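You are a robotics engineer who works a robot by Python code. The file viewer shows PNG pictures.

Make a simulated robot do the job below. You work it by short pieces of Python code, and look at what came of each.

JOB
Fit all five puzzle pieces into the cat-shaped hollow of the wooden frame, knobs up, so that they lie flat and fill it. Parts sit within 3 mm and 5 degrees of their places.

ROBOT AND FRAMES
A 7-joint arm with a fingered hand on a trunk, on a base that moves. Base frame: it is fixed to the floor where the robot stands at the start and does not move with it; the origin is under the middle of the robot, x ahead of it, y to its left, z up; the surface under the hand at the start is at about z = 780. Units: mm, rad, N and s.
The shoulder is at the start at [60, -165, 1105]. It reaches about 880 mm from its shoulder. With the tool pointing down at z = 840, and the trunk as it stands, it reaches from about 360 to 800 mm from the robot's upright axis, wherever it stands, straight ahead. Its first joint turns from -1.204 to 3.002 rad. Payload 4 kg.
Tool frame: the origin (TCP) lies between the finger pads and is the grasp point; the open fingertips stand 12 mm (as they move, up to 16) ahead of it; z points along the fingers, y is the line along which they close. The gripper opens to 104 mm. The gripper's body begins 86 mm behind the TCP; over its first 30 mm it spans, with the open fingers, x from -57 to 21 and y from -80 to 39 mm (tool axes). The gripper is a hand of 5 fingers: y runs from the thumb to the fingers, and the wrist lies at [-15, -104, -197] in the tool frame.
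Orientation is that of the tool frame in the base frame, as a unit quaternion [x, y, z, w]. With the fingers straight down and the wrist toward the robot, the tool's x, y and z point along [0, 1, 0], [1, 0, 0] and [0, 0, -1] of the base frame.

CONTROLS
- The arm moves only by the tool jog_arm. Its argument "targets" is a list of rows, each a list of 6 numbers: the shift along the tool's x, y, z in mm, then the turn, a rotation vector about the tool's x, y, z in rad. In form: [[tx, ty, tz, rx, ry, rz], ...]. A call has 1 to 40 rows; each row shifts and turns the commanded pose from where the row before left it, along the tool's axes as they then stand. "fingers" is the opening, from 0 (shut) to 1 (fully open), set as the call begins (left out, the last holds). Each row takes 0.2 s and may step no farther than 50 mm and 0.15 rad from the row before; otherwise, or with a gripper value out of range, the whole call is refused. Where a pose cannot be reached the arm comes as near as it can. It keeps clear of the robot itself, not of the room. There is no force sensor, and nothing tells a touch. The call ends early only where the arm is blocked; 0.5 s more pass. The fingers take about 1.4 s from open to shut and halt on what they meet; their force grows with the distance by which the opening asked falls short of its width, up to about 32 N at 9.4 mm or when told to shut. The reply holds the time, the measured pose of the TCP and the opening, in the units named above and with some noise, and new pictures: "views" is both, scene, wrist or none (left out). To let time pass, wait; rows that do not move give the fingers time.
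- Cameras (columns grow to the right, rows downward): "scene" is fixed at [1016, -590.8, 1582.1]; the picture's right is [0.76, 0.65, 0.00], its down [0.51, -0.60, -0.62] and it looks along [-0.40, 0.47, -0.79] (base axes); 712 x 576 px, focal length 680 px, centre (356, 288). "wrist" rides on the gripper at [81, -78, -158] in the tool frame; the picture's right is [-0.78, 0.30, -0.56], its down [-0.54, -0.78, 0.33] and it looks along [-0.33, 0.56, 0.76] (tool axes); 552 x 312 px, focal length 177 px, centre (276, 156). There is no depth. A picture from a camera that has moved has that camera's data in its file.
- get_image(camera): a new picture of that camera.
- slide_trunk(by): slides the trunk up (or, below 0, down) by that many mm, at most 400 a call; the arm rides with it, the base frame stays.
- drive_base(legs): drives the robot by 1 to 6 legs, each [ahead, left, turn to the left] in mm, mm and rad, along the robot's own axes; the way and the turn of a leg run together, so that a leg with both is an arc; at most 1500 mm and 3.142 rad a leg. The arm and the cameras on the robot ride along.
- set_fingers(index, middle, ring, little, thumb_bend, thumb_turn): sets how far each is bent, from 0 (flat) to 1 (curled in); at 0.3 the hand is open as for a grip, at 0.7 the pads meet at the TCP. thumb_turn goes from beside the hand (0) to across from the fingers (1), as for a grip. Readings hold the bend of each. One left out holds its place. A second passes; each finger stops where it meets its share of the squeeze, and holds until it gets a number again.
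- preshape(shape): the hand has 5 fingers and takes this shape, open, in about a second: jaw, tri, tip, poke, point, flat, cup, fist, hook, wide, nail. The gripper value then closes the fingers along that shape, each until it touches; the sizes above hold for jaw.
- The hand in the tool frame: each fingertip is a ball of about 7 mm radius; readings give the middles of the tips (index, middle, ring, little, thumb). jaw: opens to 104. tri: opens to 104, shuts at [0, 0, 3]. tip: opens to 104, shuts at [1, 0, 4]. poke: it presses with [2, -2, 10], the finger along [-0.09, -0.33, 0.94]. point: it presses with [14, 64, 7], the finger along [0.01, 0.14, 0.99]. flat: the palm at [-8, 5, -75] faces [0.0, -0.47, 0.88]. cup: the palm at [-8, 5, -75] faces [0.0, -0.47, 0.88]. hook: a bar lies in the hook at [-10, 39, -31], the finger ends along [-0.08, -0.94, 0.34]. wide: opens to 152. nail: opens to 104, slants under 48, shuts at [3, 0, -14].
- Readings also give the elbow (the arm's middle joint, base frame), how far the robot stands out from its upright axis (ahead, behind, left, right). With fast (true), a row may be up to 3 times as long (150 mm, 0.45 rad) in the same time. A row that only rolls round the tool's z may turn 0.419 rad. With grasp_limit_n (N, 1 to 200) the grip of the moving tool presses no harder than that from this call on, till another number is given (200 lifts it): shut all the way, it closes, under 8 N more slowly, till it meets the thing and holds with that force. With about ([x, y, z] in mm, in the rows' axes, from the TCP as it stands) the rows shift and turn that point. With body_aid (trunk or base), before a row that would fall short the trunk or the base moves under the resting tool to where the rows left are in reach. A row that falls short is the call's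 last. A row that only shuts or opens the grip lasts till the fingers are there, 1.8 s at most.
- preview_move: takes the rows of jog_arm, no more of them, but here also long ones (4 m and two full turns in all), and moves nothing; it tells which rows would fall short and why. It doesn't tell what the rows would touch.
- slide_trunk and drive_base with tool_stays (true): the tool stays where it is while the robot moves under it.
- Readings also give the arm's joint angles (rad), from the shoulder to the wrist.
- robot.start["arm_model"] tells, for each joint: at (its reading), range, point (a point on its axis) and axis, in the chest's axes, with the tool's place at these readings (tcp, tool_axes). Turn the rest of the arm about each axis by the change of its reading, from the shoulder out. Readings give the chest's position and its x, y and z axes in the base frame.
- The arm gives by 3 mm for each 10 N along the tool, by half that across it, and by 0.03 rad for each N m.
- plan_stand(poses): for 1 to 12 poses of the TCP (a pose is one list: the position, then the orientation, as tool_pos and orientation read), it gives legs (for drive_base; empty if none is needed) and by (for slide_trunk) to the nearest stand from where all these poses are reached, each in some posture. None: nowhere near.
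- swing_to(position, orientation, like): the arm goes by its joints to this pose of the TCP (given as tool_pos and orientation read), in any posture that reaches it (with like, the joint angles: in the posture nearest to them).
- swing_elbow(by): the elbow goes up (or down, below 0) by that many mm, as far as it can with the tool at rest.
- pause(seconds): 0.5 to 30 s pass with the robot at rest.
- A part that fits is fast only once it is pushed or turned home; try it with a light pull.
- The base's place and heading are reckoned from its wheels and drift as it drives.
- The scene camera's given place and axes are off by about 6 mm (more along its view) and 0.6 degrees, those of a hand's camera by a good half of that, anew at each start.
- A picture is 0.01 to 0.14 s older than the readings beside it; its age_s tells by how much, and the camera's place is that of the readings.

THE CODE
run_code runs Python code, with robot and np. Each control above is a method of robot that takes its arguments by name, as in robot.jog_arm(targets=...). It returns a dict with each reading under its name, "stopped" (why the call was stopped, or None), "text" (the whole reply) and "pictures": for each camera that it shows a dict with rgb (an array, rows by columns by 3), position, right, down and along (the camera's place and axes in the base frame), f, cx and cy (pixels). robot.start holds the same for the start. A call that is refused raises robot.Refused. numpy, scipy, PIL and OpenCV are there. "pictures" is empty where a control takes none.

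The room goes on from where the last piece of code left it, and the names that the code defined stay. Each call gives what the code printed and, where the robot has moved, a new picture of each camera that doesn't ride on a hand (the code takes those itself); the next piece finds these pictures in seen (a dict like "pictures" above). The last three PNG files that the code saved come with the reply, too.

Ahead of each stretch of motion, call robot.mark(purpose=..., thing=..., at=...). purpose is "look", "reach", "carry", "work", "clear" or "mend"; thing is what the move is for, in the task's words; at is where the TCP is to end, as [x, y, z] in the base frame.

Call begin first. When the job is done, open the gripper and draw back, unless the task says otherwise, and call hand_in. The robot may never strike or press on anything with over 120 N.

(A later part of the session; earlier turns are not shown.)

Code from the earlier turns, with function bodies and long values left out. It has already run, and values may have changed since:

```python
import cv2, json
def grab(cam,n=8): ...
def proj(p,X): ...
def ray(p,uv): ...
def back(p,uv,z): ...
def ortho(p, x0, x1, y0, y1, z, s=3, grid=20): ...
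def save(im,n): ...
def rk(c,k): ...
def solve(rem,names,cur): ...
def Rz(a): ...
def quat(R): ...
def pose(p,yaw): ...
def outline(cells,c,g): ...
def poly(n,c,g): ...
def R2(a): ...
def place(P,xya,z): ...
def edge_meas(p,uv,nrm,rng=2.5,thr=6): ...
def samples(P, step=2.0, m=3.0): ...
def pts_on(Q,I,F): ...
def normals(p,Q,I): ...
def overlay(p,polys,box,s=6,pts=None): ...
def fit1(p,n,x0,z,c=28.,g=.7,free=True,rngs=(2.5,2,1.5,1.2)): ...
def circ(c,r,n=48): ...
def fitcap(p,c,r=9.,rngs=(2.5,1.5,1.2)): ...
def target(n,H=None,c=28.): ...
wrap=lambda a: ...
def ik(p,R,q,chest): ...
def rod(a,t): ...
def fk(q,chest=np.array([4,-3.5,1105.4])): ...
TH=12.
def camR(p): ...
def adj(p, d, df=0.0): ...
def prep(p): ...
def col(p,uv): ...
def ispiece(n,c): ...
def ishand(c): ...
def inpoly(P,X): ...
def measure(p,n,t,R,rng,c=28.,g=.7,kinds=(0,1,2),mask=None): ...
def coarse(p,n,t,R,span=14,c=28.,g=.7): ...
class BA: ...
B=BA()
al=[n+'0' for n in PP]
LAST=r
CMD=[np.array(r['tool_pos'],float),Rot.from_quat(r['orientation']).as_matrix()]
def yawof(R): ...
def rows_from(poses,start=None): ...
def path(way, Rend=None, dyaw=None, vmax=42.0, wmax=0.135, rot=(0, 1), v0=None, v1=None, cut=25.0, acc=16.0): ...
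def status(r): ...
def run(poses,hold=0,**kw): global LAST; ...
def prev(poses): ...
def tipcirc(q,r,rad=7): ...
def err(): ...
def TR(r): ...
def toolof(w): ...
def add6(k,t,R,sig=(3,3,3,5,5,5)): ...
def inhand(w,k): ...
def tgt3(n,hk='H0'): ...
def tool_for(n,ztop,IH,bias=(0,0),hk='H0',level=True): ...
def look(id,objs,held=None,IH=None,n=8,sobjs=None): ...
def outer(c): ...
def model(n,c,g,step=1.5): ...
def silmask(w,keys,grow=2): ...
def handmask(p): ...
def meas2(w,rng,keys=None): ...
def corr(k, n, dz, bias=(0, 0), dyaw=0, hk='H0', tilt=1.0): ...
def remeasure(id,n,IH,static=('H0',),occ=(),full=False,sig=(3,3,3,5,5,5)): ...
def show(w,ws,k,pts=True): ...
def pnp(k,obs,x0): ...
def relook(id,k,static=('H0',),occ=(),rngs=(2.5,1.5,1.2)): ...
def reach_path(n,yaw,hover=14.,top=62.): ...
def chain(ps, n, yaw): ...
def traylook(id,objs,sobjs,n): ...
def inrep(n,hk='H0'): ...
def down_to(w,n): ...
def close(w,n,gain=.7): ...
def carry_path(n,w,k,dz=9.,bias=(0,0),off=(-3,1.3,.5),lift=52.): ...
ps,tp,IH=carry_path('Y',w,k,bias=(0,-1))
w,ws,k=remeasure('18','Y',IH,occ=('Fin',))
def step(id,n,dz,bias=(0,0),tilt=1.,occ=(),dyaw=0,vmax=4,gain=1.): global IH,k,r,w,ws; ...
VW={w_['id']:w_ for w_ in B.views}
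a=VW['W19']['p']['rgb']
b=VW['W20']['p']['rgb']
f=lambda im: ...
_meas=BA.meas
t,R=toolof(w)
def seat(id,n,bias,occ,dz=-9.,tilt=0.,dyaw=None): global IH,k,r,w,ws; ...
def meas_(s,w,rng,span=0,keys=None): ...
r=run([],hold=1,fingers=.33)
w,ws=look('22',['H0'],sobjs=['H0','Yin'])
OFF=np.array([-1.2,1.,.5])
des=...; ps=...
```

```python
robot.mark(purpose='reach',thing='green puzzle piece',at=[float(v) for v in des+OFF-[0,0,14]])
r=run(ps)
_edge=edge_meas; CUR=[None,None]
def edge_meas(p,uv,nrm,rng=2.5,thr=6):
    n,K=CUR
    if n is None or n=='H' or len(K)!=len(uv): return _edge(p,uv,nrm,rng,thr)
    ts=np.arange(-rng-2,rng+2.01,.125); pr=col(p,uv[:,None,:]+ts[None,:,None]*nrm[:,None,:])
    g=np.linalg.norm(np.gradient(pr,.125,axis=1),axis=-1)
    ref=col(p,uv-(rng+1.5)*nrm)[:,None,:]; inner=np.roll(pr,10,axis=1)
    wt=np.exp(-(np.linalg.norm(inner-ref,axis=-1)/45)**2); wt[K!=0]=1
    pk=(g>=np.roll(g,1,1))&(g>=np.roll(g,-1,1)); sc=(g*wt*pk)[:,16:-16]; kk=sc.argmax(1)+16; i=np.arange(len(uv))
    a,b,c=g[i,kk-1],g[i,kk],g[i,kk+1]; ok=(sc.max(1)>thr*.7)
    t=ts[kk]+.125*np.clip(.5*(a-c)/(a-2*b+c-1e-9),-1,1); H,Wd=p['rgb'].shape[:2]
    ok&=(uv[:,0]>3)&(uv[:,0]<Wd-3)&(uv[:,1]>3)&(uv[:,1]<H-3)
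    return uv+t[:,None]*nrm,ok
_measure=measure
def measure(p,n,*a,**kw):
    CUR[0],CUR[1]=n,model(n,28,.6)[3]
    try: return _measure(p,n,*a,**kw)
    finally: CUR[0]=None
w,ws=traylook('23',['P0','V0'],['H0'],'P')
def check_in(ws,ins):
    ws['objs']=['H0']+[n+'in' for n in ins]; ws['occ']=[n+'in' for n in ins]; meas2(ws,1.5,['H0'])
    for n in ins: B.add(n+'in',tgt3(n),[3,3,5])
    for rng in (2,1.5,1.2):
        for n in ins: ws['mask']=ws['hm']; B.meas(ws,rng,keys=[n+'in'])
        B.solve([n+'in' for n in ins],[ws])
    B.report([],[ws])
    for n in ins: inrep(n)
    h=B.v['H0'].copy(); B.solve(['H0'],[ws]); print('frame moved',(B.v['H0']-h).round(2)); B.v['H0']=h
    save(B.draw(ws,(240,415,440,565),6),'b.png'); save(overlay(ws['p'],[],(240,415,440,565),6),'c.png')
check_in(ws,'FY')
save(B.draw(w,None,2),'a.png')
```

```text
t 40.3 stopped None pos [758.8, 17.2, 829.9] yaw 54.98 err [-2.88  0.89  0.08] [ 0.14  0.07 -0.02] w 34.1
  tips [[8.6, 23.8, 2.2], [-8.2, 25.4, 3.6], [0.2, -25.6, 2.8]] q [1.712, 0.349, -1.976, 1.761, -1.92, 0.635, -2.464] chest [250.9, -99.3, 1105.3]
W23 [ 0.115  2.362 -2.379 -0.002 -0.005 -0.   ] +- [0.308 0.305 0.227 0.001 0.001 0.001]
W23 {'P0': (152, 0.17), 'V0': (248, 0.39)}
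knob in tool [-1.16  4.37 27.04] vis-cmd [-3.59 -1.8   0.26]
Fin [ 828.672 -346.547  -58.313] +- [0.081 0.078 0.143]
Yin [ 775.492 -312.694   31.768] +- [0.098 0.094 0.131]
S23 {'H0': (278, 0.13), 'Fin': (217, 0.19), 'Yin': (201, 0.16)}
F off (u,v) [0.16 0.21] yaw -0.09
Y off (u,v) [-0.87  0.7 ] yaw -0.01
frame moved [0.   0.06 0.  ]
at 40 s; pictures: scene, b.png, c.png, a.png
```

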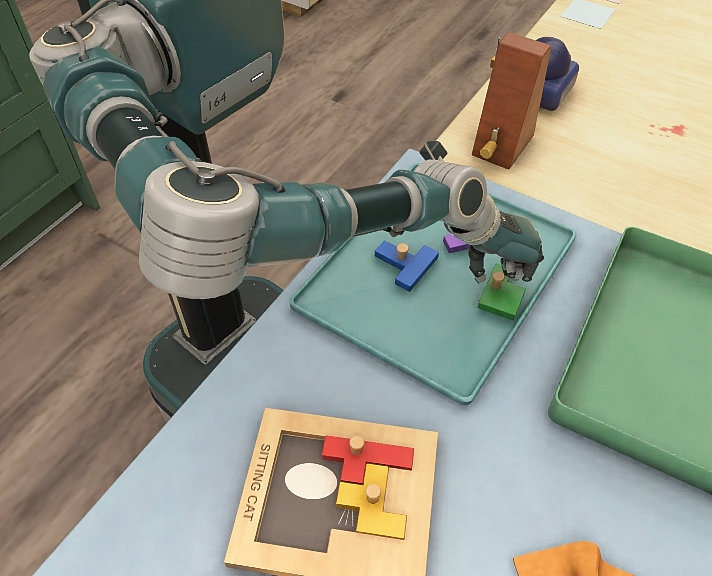

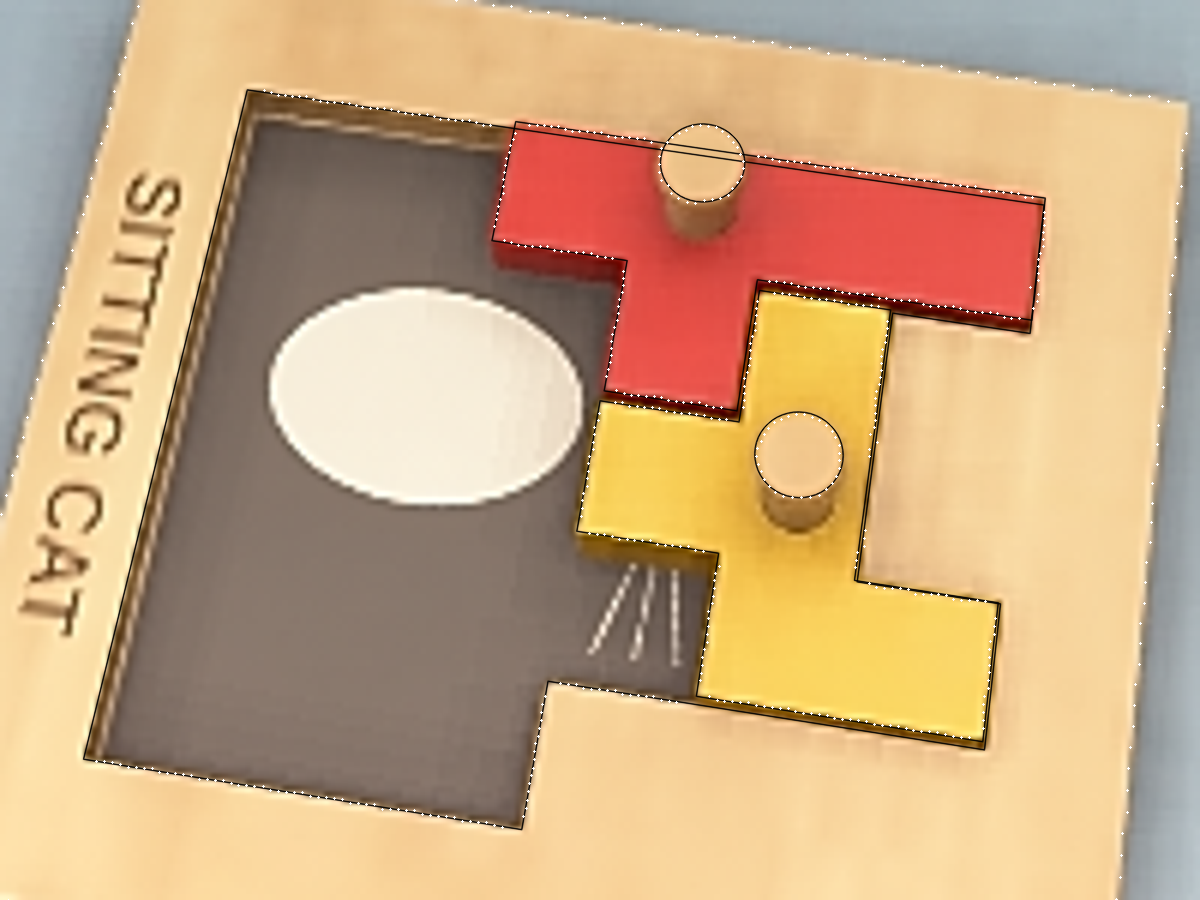

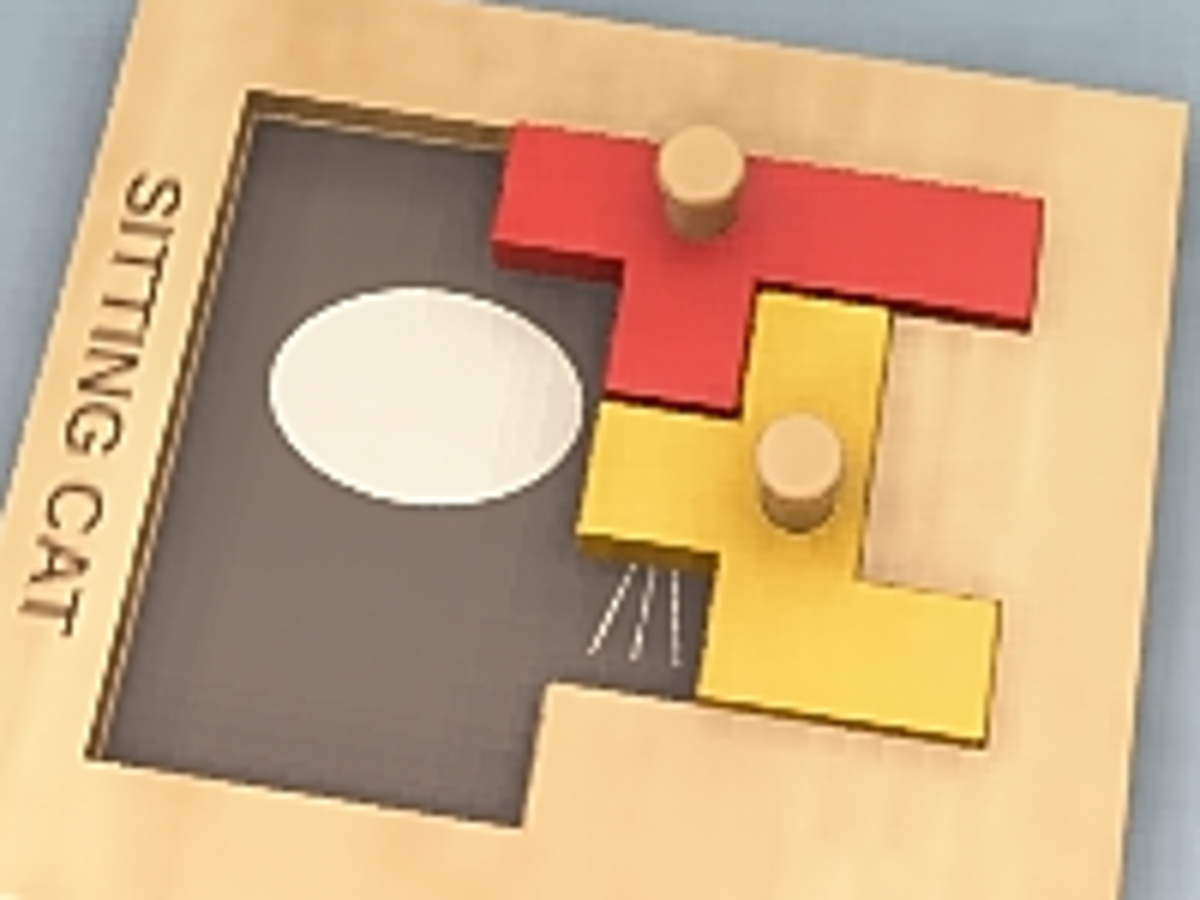

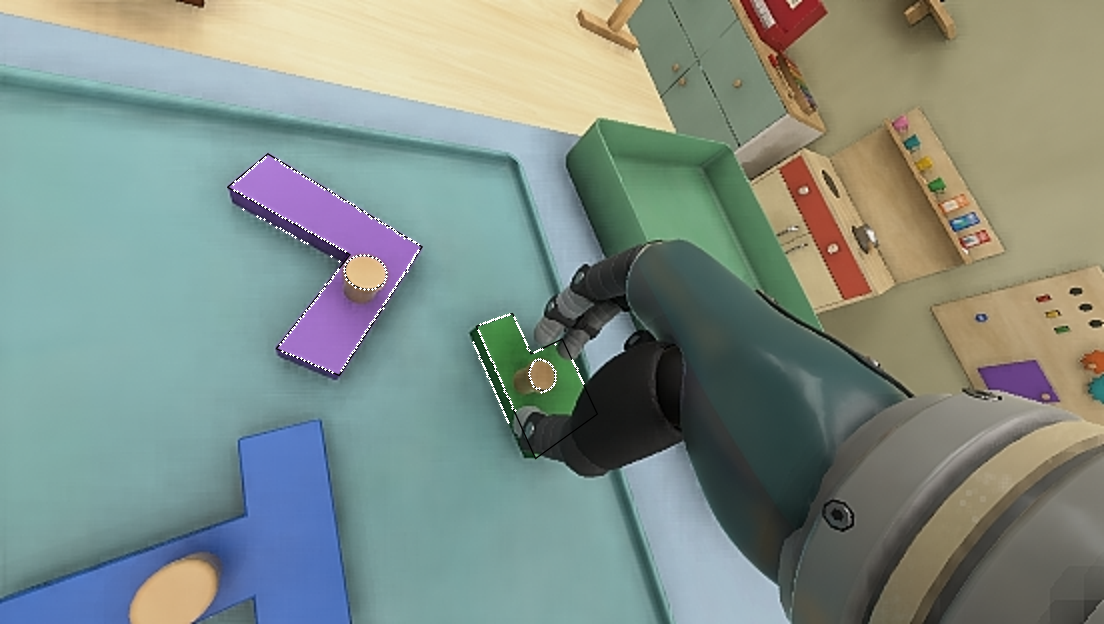

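```python
w['objs']=['P0','V0','T0']; meas2(w,2.5)
VW={w_['id']:w_ for w_ in B.views}
use=[VW[i] for i in ('S0','W0','W1','W2','W3','W5','S5','W8','S8','W13','S13','W15','S15','W16','W18','S18','W23')]
free=['sc','wc','df','odo','c','g','zt','zH','zin','Fin']+al+[v['id'] for v in use if v['kind']=='wrist']+['Fh','Fh8','Fh13','Yh18']
for v in use:
    if v['kind']=='wrist': B.pr[v['id']]=(np.zeros(6),np.array([.6]*3+[.002]*3))
B.solve(free,use); meas2(w,1.2); B.solve(free,use); B.report(free,[w])
print('knob in tool',inhand(w,'P0')[0].round(2),'vis-cmd',(toolof(w)[0]-CMD[0]).round(2))
for id,kk in (('W9','Fh9'),('W4','Fg'),('W17','Yh17'),('W19','Yh19')):
    B.solve([id,kk],[VW[id],VW['S'+id[1:]]]); print(id,inhand(VW[id],kk)[0].round(2))
```

```text
sc [-5.596 -5.181  6.299  0.004  0.003 -0.001] +- [1.015 0.99  1.566 0.001 0.001 0.001]
wc [ 1.839 -1.635  3.187 -0.008 -0.003  0.005] +- [0.72  0.485 0.914 0.001 0.001 0.001]
df [-0.003   0.0017] +- [0.001 0.001]
odo [ 1.525  0.976 -0.179] +- [1.027 1.631 0.125]
c [27.891] +- [0.033]
g [ 0.64  -0.072] +- [0.019 0.028]
zt [803.228] +- [1.171]
zH [801.421] +- [1.16]
zin [804.586] +- [1.838]
Fin [ 828.226 -345.61   -58.346] +- [0.58  0.603 0.188]
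T0 [622.766 -28.216 -84.831] +- [0.377 0.413 0.114]
V0 [ 678.585   76.213 -122.621] +- [0.471 0.413 0.127]
P0 [761.511  18.42  -74.266] +- [0.397 0.343 0.12 ]
Y0 [786.864 -92.329 -97.043] +- [0.298 0.3   0.109]
F0 [ 643.792 -129.678  -82.251] +- [0.316 0.377 0.129]
H0 [ 703.473 -356.681  -58.339] +- [0.435 0.365 0.093]
W0 [-0.447  0.225  0.615 -0.002 -0.    -0.001] +- [0.564 0.584 0.534 0.002 0.002 0.002]
W1 [-0.407  0.314  1.637 -0.    -0.     0.002] +- [0.415 0.466 0.382 0.001 0.001 0.001]
W2 [-0.233 -0.512  0.772  0.001  0.001 -0.001] +- [0.317 0.345 0.267 0.001 0.001 0.001]
W3 [ 0.407  0.121 -0.593 -0.     0.003 -0.001] +- [0.299 0.314 0.256 0.001 0.001 0.001]
W5 [-0.493  0.152 -0.48  -0.001 -0.     0.   ] +- [0.373 0.39  0.285 0.001 0.001 0.001]
W8 [-0.075 -0.424 -1.335 -0.001  0.001  0.001] +- [0.347 0.359 0.317 0.001 0.001 0.001]
W13 [-0.231 -0.612 -0.365  0.    -0.     0.001] +- [0.343 0.368 0.291 0.001 0.001 0.001]
W15 [ 0.299  0.497 -0.073  0.001  0.001  0.001] +- [0.368 0.389 0.306 0.001 0.001 0.001]
W16 [ 0.582 -0.838  0.241  0.001  0.001 -0.   ] +- [0.358 0.394 0.316 0.001 0.001 0.001]
W18 [-0.252 -0.657  0.596  0.001 -0.001  0.   ] +- [0.373 0.386 0.304 0.001 0.001 0.001]
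W23 [ 0.954  1.639 -0.921  0.001 -0.006 -0.001] +- [0.44  0.433 0.38  0.001 0.001 0.001]
Fh [ 826.376 -343.947  826.323  -57.616    1.88     2.734] +- [0.41  0.347 1.176 0.192 0.485 0.378]
Fh8 [ 817.615 -331.454  810.867  -58.55    -3.073   -8.88 ] +- [0.405 0.34  1.167 0.19  0.464 0.33 ]
Fh13 [ 828.356 -345.67   805.175  -58.141    0.265    0.152] +- [0.42  0.355 1.169 0.2   0.501 0.405]
Yh18 [ 775.63  -314.067  821.866   32.771   -0.713    4.514] +- [0.387 0.333 1.169 0.144 0.408 0.336]
W23 {'P0': (153, 0.19), 'V0': (230, 0.33), 'T0': (108, 0.71)}
knob in tool [-0.44  3.14 26.43] vis-cmd [-2.17 -0.25 -0.15]
W9 [-0.35  0.08 11.3 ]
W4 [ 1.77 -1.34 12.26]
W17 [ 0.2   1.1  11.44]
W19 [ 0.46  0.65 11.1 ]
at 40 s; pictures: none, as the robot has not moved
```

```python
GOFF=np.array([.1,.4,13.0])
def down_to(w,n,gain=.85):
    ih=inhand(w,n+'0')[0]; d=(ih-GOFF)*[gain,gain,1]; p1=CMD[0]+CMD[1]@d
    return run(path([CMD[0]+CMD[1]@(d*[1,1,.45]),p1],vmax=6,v1=4,cut=4))
r=down_to(w,'P')
w,ws=traylook('24',['P0','V0'],['H0'],'P')
save(B.draw(w,(200,130,340,250),8),'a.png')
```

```text
t 41.3 stopped None pos [762.8, 19.1, 818.4] yaw 54.98 err [-0.59  1.15  2.01] [ 0.14  0.07 -0.02] w 34.1
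  tips [[8.6, 23.8, 2.2], [-8.2, 25.4, 3.6], [0.2, -25.6, 2.8]] q [1.686, 0.339, -1.981, 1.74, -1.946, 0.623, -2.457] chest [250.8, -99.3, 1105.3]
W24 [ 1.611  0.904 -2.204 -0.    -0.001  0.003] +- [0.289 0.287 0.212 0.001 0.001 0.001]
W24 {'P0': (128, 0.17), 'V0': (236, 0.34)}
knob in tool [-0.14  0.32 15.74] vis-cmd [-2.15  0.29  2.58]
at 41 s; pictures: scene, a.png
```

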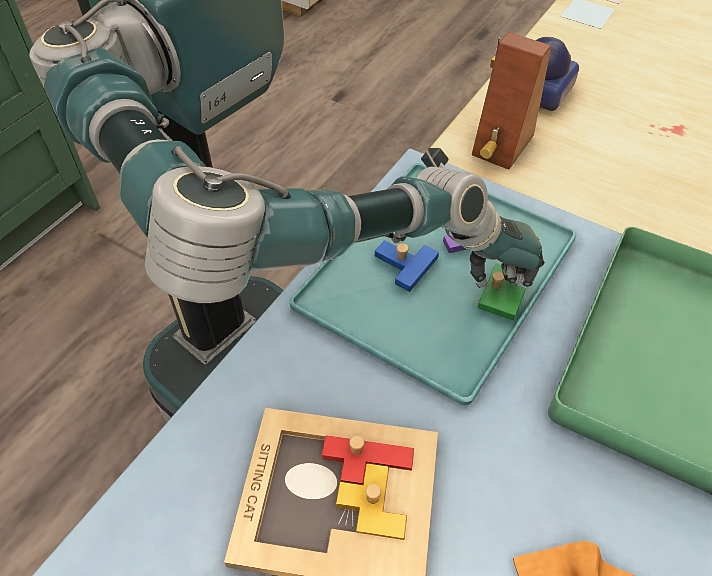

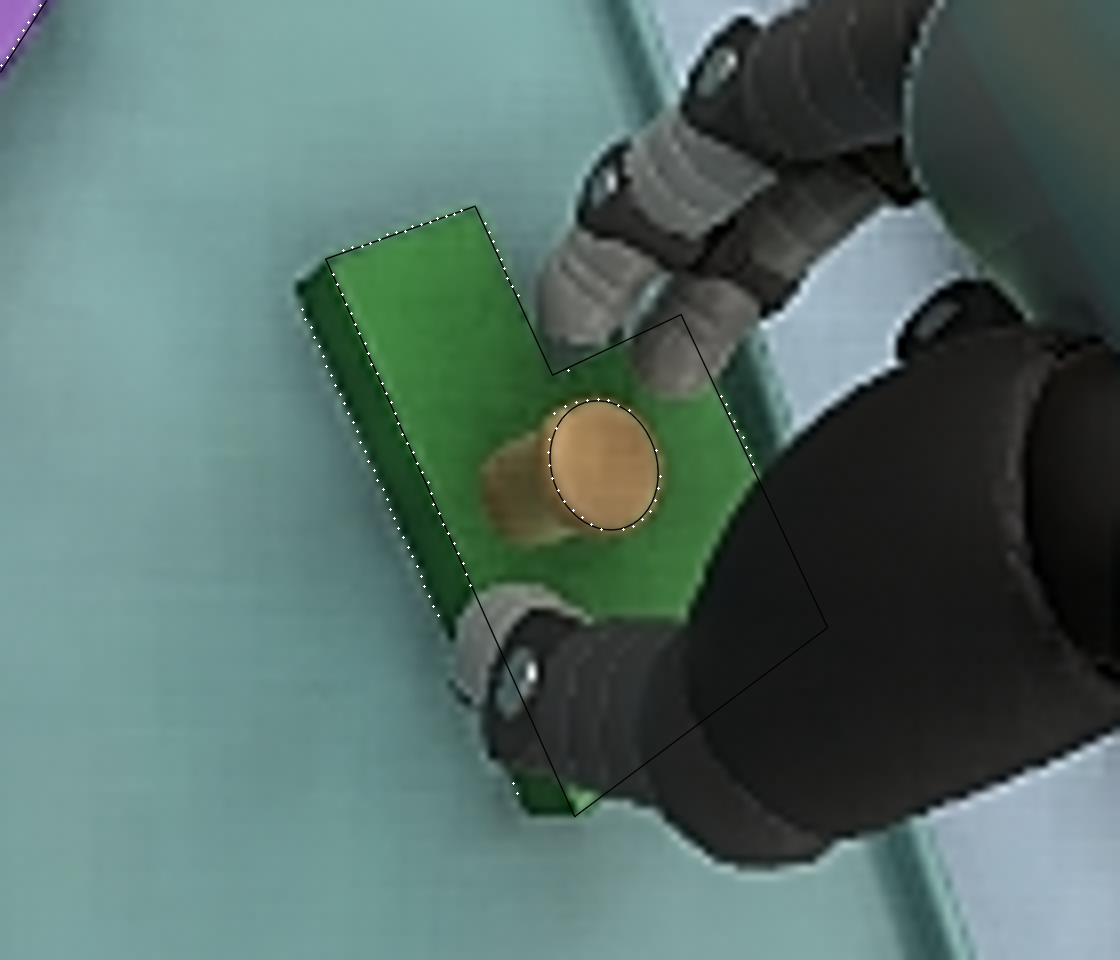

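```python
r=run([(CMD[0]+[0,0,-2.5],CMD[1])],hold=4,fingers=.05); print(r['bend'])
_hm=handmask
def handmask(p):
    m=_hm(p)
    if p['rgb'].shape[0]==312: m[:,:250]=False
    return m
w,ws,k=relook('25','P0',static=('V0',)); show(w,ws,k)
ps,tp,IH=carry_path('P',w,k,bias=(1,0),off=(-2,1,.3))
prev(ps)
print([ (round(p[0]),round(p[1]),round(p[2]),round(yawof(R))) for p,R in ps])
```

```text
t 43.1 stopped None pos [761.5, 19.5, 815.1] yaw 54.98 err [-1.89  1.55  1.21] [ 0.14  0.07 -0.02] w 10.2
  tips [[9.1, 11.2, 3.7], [-8.5, 12.9, 2.8], [0.9, -9.3, 1.8]] q [1.679, 0.339, -1.983, 1.738, -1.957, 0.621, -2.452] chest [250.6, -99.3, 1105.3]
[0.67, 0.67, 1.0, 1.0, 0.67, 1.0]
W25 [ 0.436  0.256 -1.795 -0.    -0.001  0.001] +- [0.285 0.292 0.297 0.002 0.002 0.001]
Ph25 [763.528  21.486 803.684 -75.985  -0.946   1.831] +- [0.379 0.387 0.721 0.46  0.629 0.756]
W25 {'V0': (240, 0.31), 'Ph25': (77, 0.12)}
S25 {'V0': (18, 0.19), 'Ph25': (46, 0.13)}
in hand [ 0.    4.04 12.38] vis-cmd [-2.2   0.17  2.16]
25 every row is in reach
fingertips at the last pose, as now bent (base frame): [[749.0, -376.0, 831.0], [732.0, -372.0, 832.0], [722.0, -350.0, 899.0], [711.0, -346.0, 904.0], [747.0, -354.0, 833.0]]
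[(763, 18, 830, 55), (763, 9, 859, 54), (762, -13, 866, 46), (761, -34, 866, 39), (760, -52, 866, 31), (759, -69, 866, 23), (759, -85, 866, 16), (758, -100, 866, 8), (757, -115, 866, 0), (757, -129, 866, -7), (756, -143, 866, -15), (755, -157, 866, -23), (755, -171, 866, -31), (754, -185, 866, -38), (753, -200, 866, -46), (753, -214, 866, -54), (752, -229, 866, -61), (751, -244, 866, -69), (750, -260, 866, -77), (750, -277, 866, -84), (749, -296, 866, -92), (748, -317, 866, -100), (747, -342, 865, -107), (746, -363, 848, -107), (746, -364, 835, -107)]
at 43 s; pictures: scene, a.png, b.png
```

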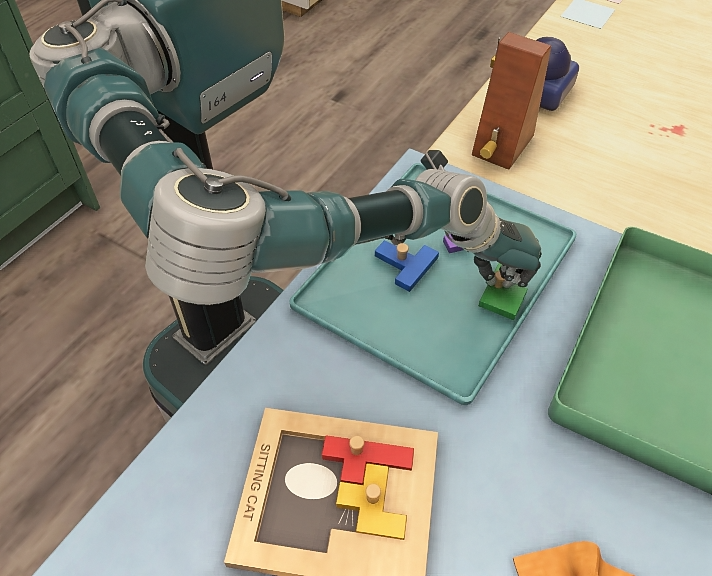

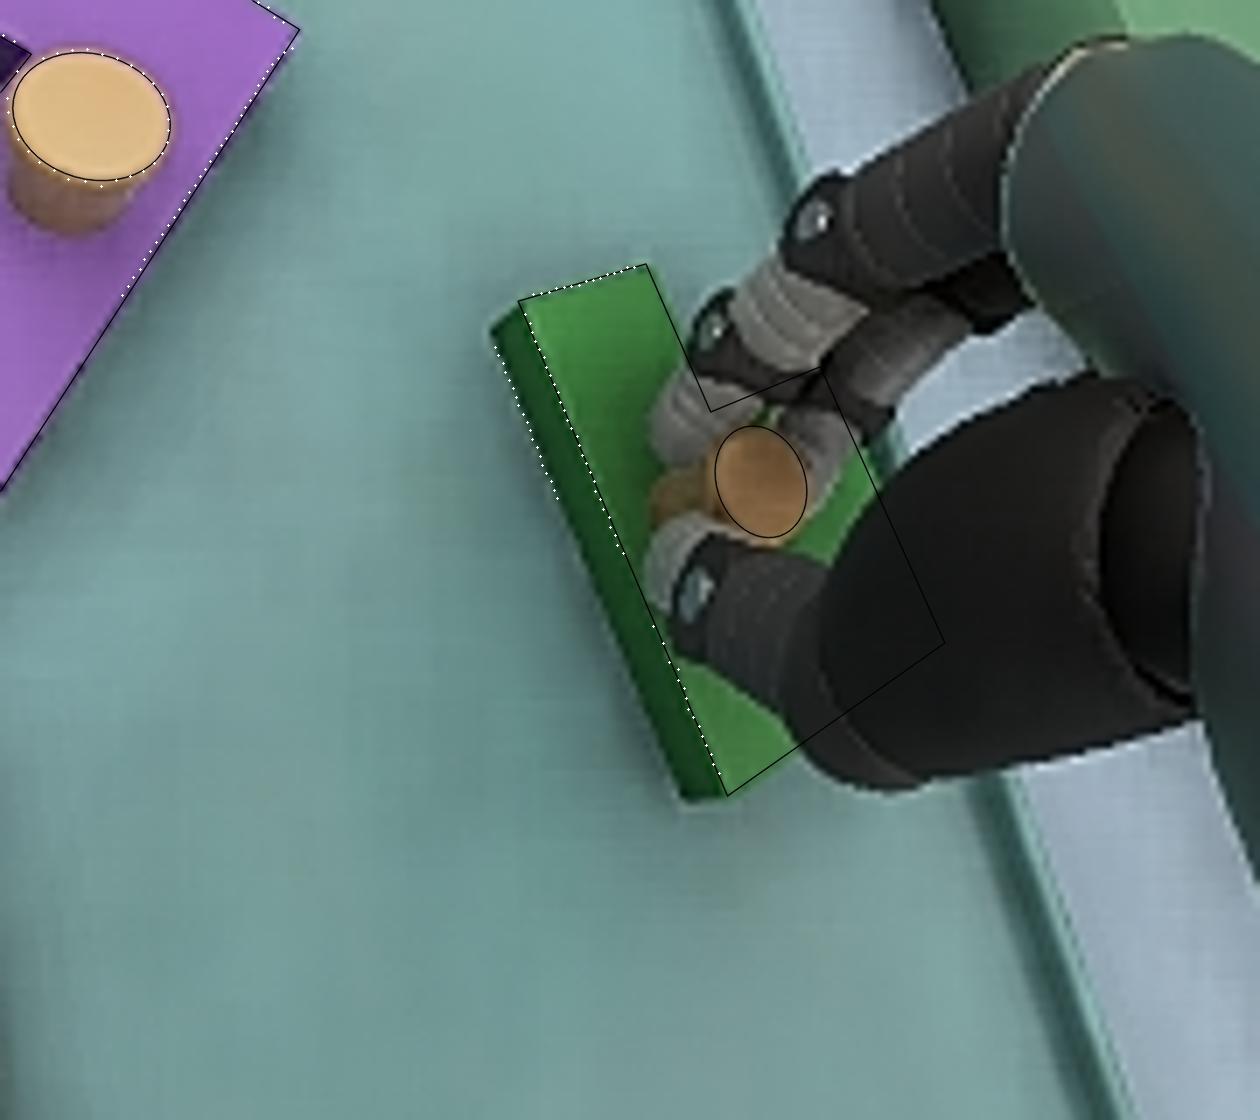

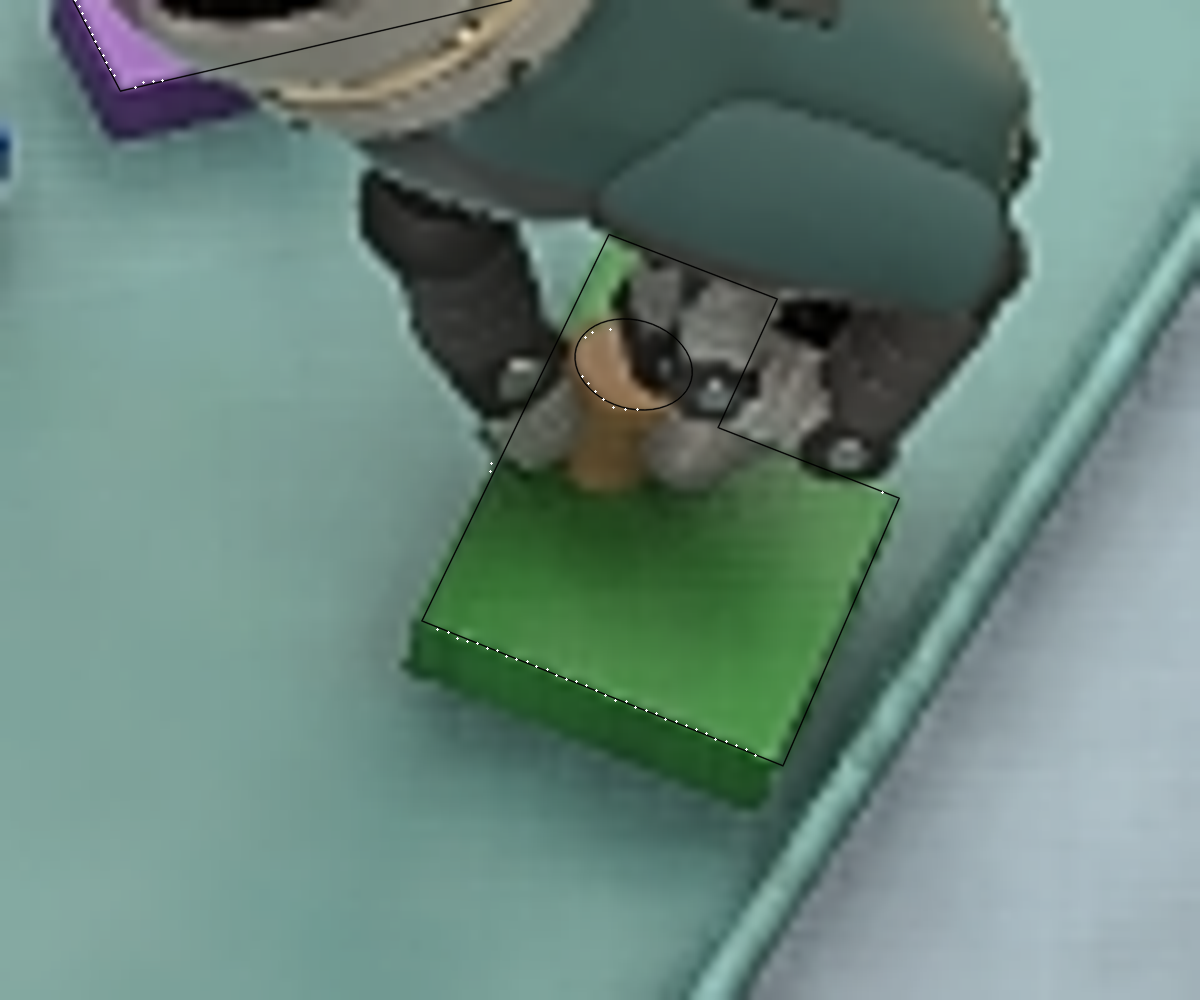

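```python
robot.mark(purpose='carry',thing='green puzzle piece',at=[float(tp[0]-2),float(tp[1]+1),816.])
r=run(ps); print(r['bend'])
w,ws,k=remeasure('26','P',IH,occ=('Fin','Yin')); show(w,ws,k); corr(k,'P',1.2);
t,R=toolof(w); print('vis-cmd',(t-CMD[0]).round(2))
```

```text
t 49.2 stopped None pos [741.7, -363.2, 834.1] yaw -107.25 err [-3.89  0.57 -0.4 ] [-0.08  0.24  0.11] w 10.0
  tips [[7.7, 10.6, 3.6], [-9.2, 10.4, 2.8], [0.9, -9.3, 1.8]] q [1.794, 0.745, -2.093, 1.742, -1.67, 1.799, -0.323] chest [250.4, -101.9, 1103.5]
[0.68, 0.67, 1.0, 1.0, 0.67, 1.0]
W26 [ 0.685  0.469  0.634 -0.     0.002  0.   ] +- [0.29  0.316 0.118 0.001 0.001 0.001]
Ph26 [ 741.152 -364.71   822.404  120.411    2.768   -2.462] +- [0.378 0.127 0.607 0.413 0.659 0.483]
W26 {'H0': (268, 0.12), 'Ph26': (95, 0.16)}
S26 {'H0': (217, 0.13), 'Ph26': (53, 0.18)}
in hand [ 0.11  2.77 11.05]
bottom off (u,v,z): [-1.5   0.71] 9.01 yaw -1.25 tilt [ 2.77 -2.46]
vis-cmd [-3.65  1.76 -1.06]
at 49 s; pictures: scene, a.png, b.png
```

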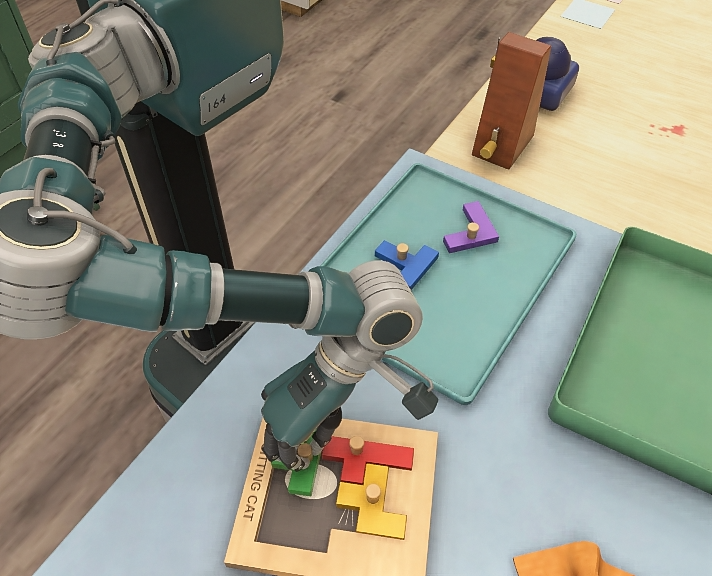

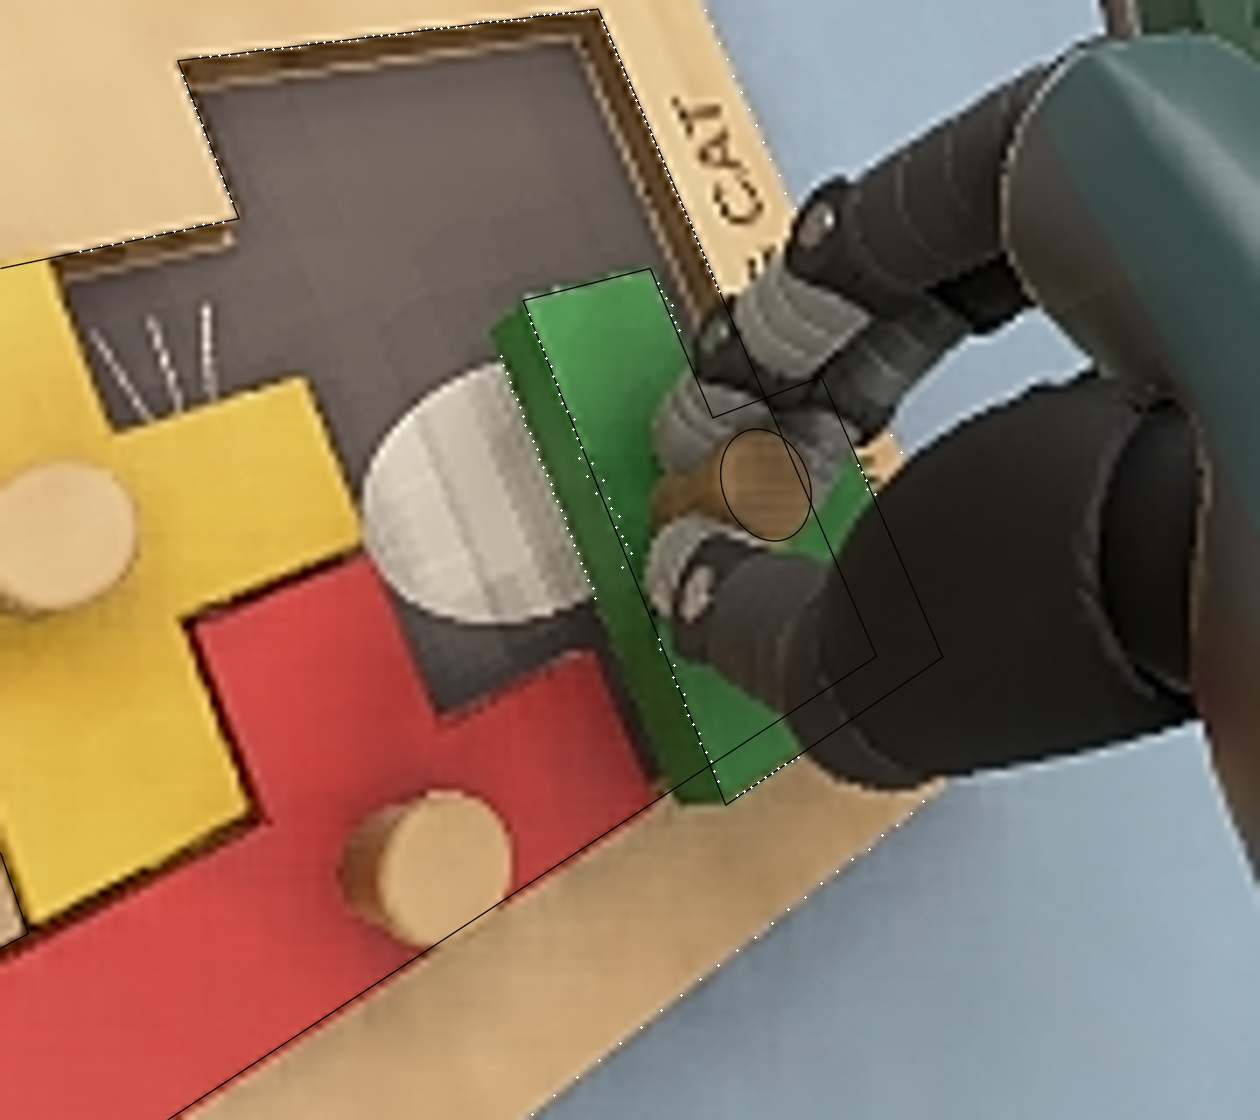

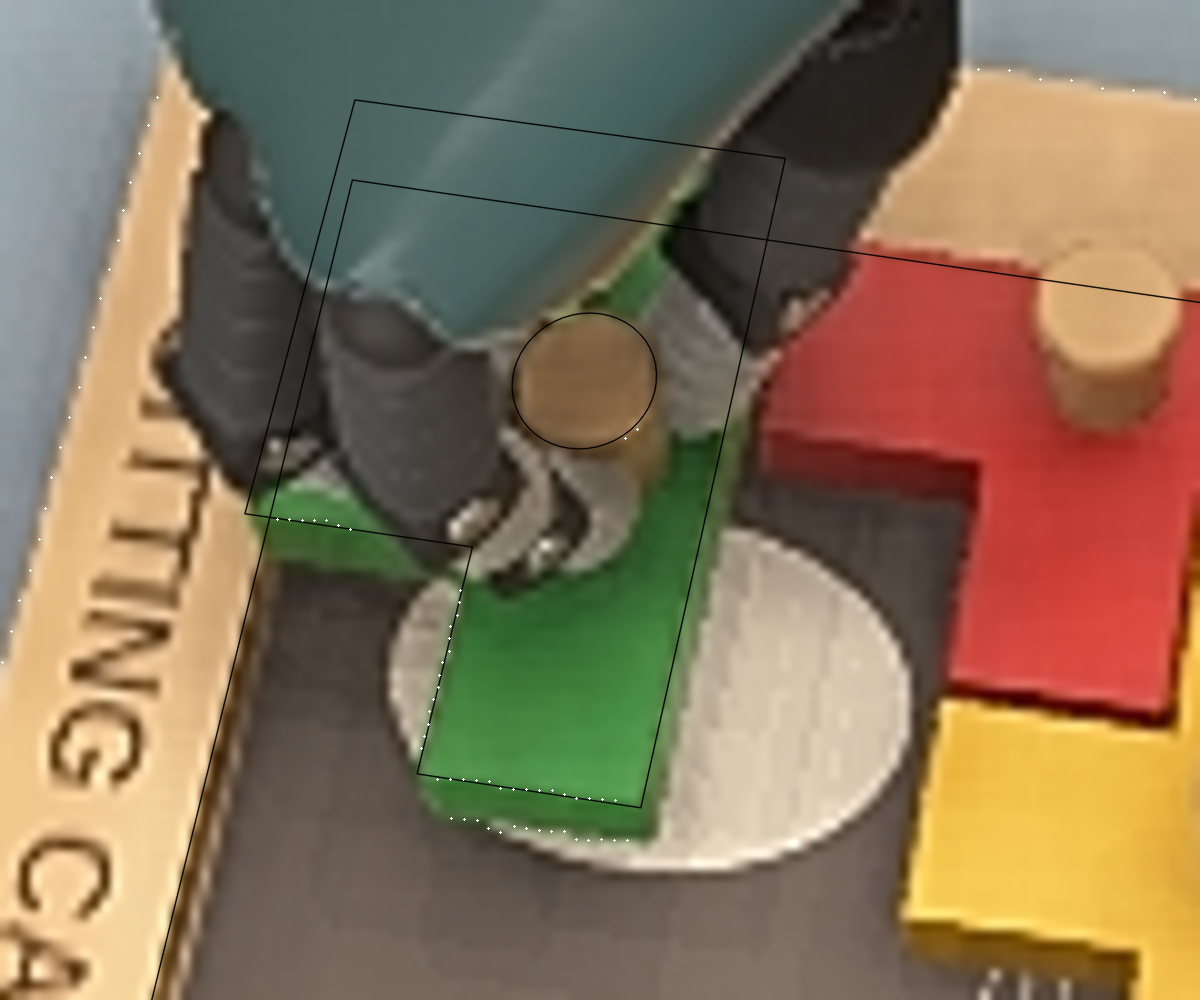

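```python
step('27','P',4.5,bias=(1.5,.6),occ=('Fin','Yin'),tilt=.1)
```

```text
bottom off (u,v,z): [-1.5   0.71] 9.01 yaw -1.25 tilt [ 2.77 -2.46]
t 49.9 stopped None pos [744.6, -364.8, 829.1] yaw -106.10 err [-2.54  1.36 -0.88] [0.51 0.25 0.01] w 9.9
  tips [[8.6, 10.0, 3.3], [-9.2, 10.4, 2.8], [-0.3, -9.8, 1.5]] q [1.789, 0.745, -2.098, 1.738, -1.686, 1.787, -0.344] chest [250.4, -101.9, 1103.5]
[0.68, 0.67, 1.0, 1.0, 0.67, 1.0]
W27 [-0.261  0.369 -1.254 -0.003  0.001  0.004] +- [0.291 0.316 0.116 0.001 0.001 0.001]
Ph27 [ 742.349 -365.123  818.227  122.683    1.796   -2.916] +- [0.402 0.154 0.647 0.428 0.687 0.521]
W27 {'H0': (268, 0.13), 'Ph27': (57, 0.24)}
S27 {'H0': (217, 0.14), 'Ph27': (38, 0.12)}
in hand [-0.53  2.49 11.66]
bottom off (u,v,z): [-0.3   1.48] 4.83 yaw 1.02 tilt [ 1.8  -2.92]
vis-cmd [-3.52  3.26 -0.1 ]
at 50 s; pictures: scene, a.png, b.png
```

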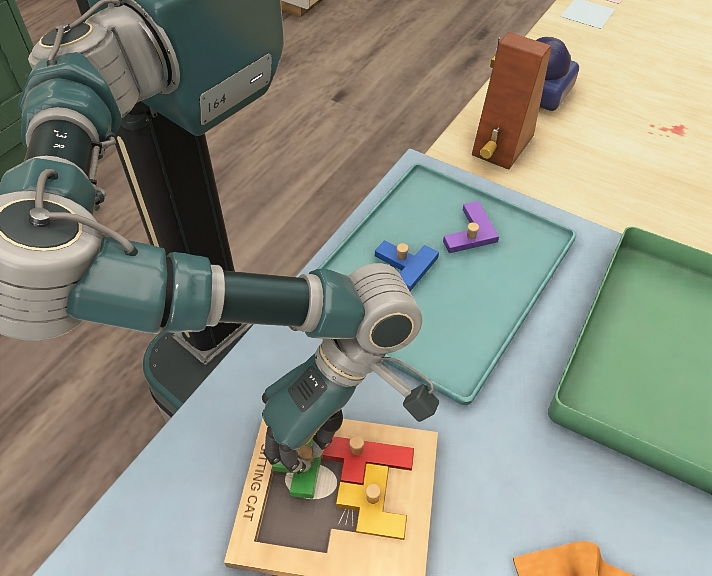

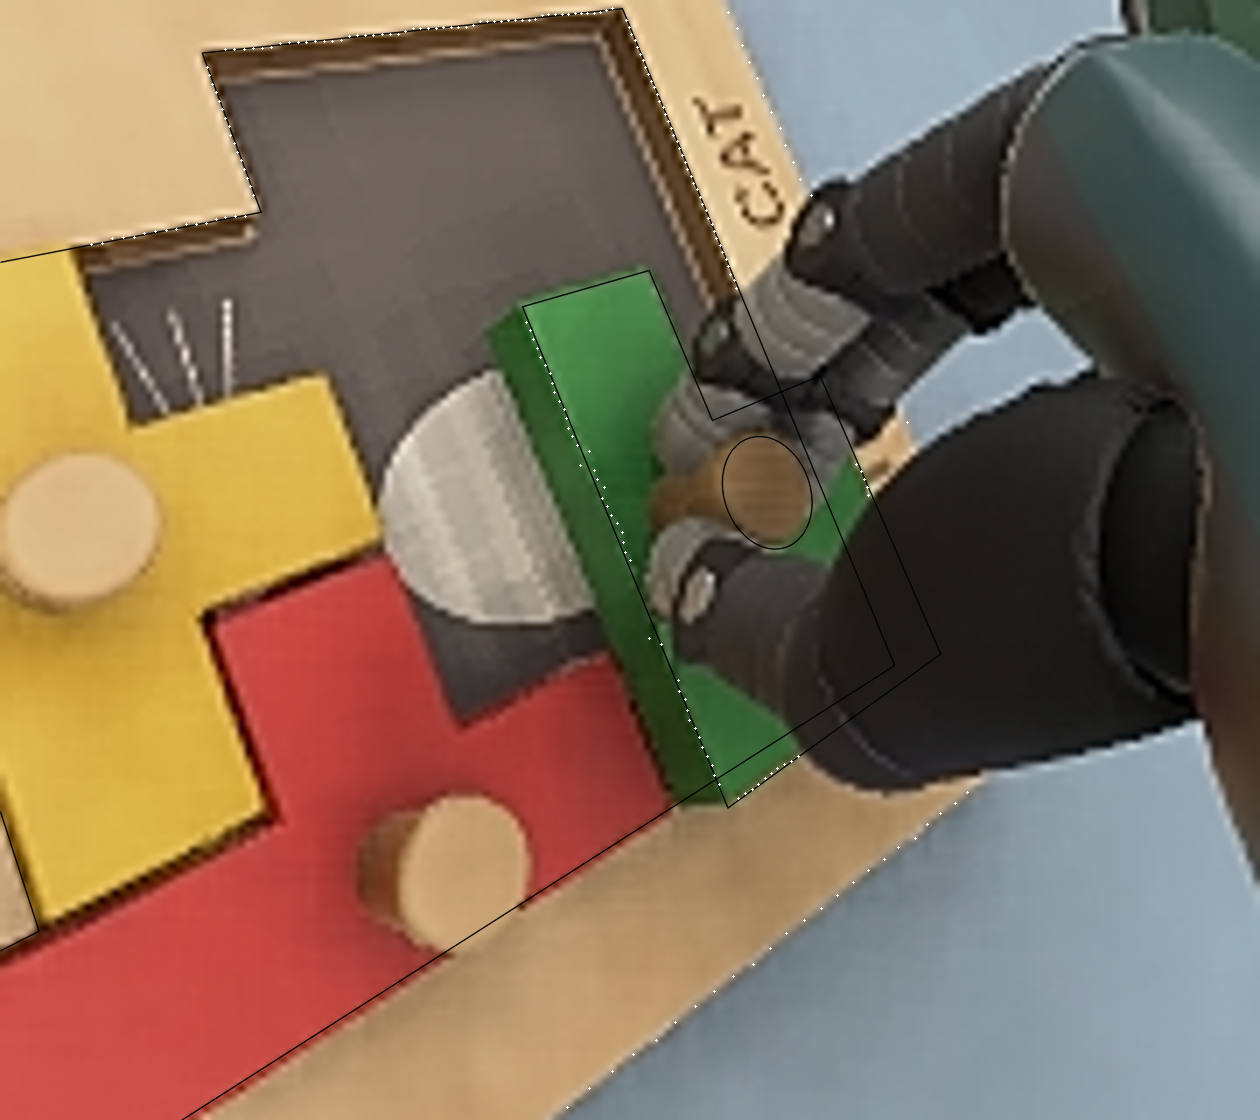

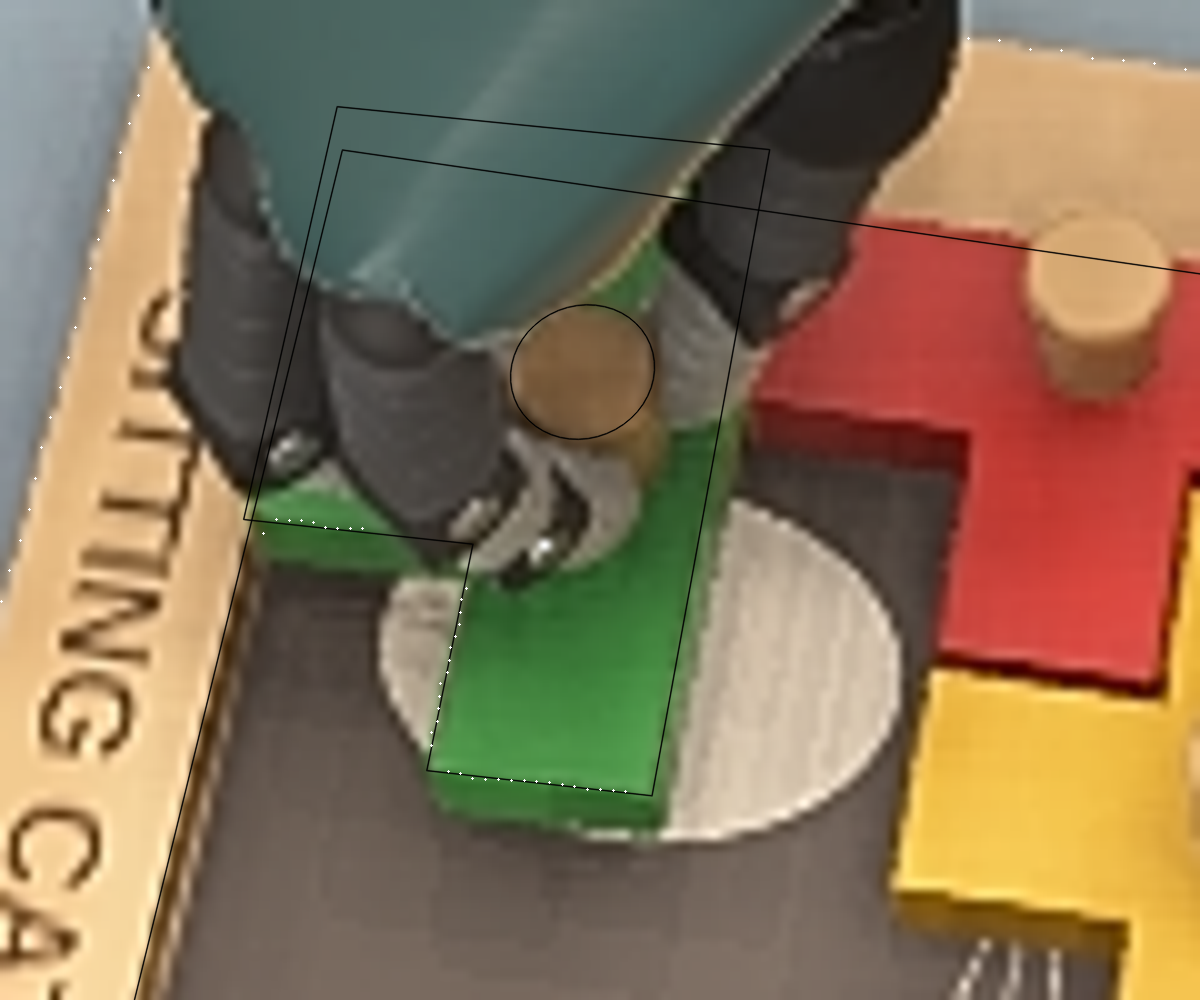

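```python
_isp=ispiece
def ispiece(n,c):
    if n!='K': return _isp(n,c)
    c=np.clip(c,0,255); hsv=cv2.cvtColor((c.reshape(-1,1,3)/255).astype(np.float32),cv2.COLOR_RGB2HSV).reshape(c.shape)
    return (np.abs(wrap(hsv[...,0]-32))<14)&(hsv[...,1]>.25)&(hsv[...,2]>.33)
def meas_(s,w,rng,span=0,keys=None):
    _meas(s,w,rng,span,keys)
    for k_ in (keys or w['objs']):
        if k_[0]=='H': continue
        t,R=s.obj(k_); X,T,N,K=model(k_[0],28,.6)
        if t[1]<-230:
            i,m,nr=w['obs'][k_]; ok=np.ones(len(i),bool)
            if t[2]-TH<s.v['zH'][0]+3.: ok&=K[i]!=1
            if t[2]-s.v['zH'][0]<8.5 and w['kind']=='wrist':
                V=(R.T@(w['p']['position']-t))-X[i]; ok&=~((K[i]==0)&((V*N[i]).sum(1)>0))
            w['obs'][k_]=(i[ok],m[ok],nr[ok])
        if w['kind']=='wrist' and not span and len(s.v[k_])==6:
            # the cap's far rim stands in front of the fingers
            q=s.cam(w); j=np.where(K==2)[0]; Xw=X[j]@R.T+t; uv=proj(q,Xw); nr=proj(q,Xw+N[j]@R.T*.3)-uv
            tt=proj(q,Xw+T[j]@R.T*.3)-uv; n2=np.c_[-tt[:,1],tt[:,0]]; n2/=np.linalg.norm(n2,axis=1)[:,None]; n2*=np.sign((n2*nr).sum(1))[:,None]
            m2,ok=_edge(q,uv,n2,rng); V=(R.T@(q['position']-t))-X[j]
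            ok&=((V*N[j]).sum(1)<0)&ispiece('K',col(q,m2-1.3*n2))&~ispiece('K',col(q,m2+1.3*n2))
            i,m,nr=w['obs'][k_]; keep=K[i]!=2
            w['obs'][k_]=(np.r_[i[keep],j[ok]],np.r_[m[keep],m2[ok]],np.r_[nr[keep],n2[ok]])
BA.meas=meas_
VW={w_['id']:w_ for w_ in B.views}
for id in ('26','27'):
    kk='Ph'+id; a,b=VW['W'+id],VW['S'+id]
    for rng in (1.5,1.2): meas2(a,rng); meas2(b,rng); B.solve([a['id'],kk],[a,b])
    B.report([kk],[a,b]); print(inhand(a,kk)[0].round(2)); corr(kk,'P',0)
show(w,ws,k)
a=VW['W26']['p']['rgb'];b=VW['W27']['p']['rgb']
f=lambda im:cv2.resize(im[140:240,232:312].astype(np.float32),None,fx=8,fy=8,interpolation=cv2.INTER_CUBIC)
save(np.hstack([f(a)*1.4,f(b)*1.4]),'c.png')
```

```text
Ph26 [ 741.104 -364.71   822.314  120.416    2.788   -2.42 ] +- [0.281 0.123 0.459 0.336 0.497 0.426]
W26 {'H0': (268, 0.12), 'Ph26': (112, 0.19)}
S26 {'H0': (217, 0.13), 'Ph26': (78, 0.23)}
[ 0.05  2.79 11.14]
bottom off (u,v,z): [-1.54  0.66] 8.92 yaw -1.25 tilt [ 2.79 -2.42]
Ph27 [ 742.713 -365.001  818.508  121.878    3.534   -2.788] +- [0.265 0.131 0.434 0.317 0.509 0.443]
W27 {'H0': (267, 0.13), 'Ph27': (103, 0.26)}
S27 {'H0': (217, 0.14), 'Ph27': (79, 0.3)}
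[-0.17  2.28 11.39]
bottom off (u,v,z): [-0.54  2.03] 5.12 yaw 0.22 tilt [ 3.53 -2.79]
at 50 s; pictures: a.png, b.png, c.png
```

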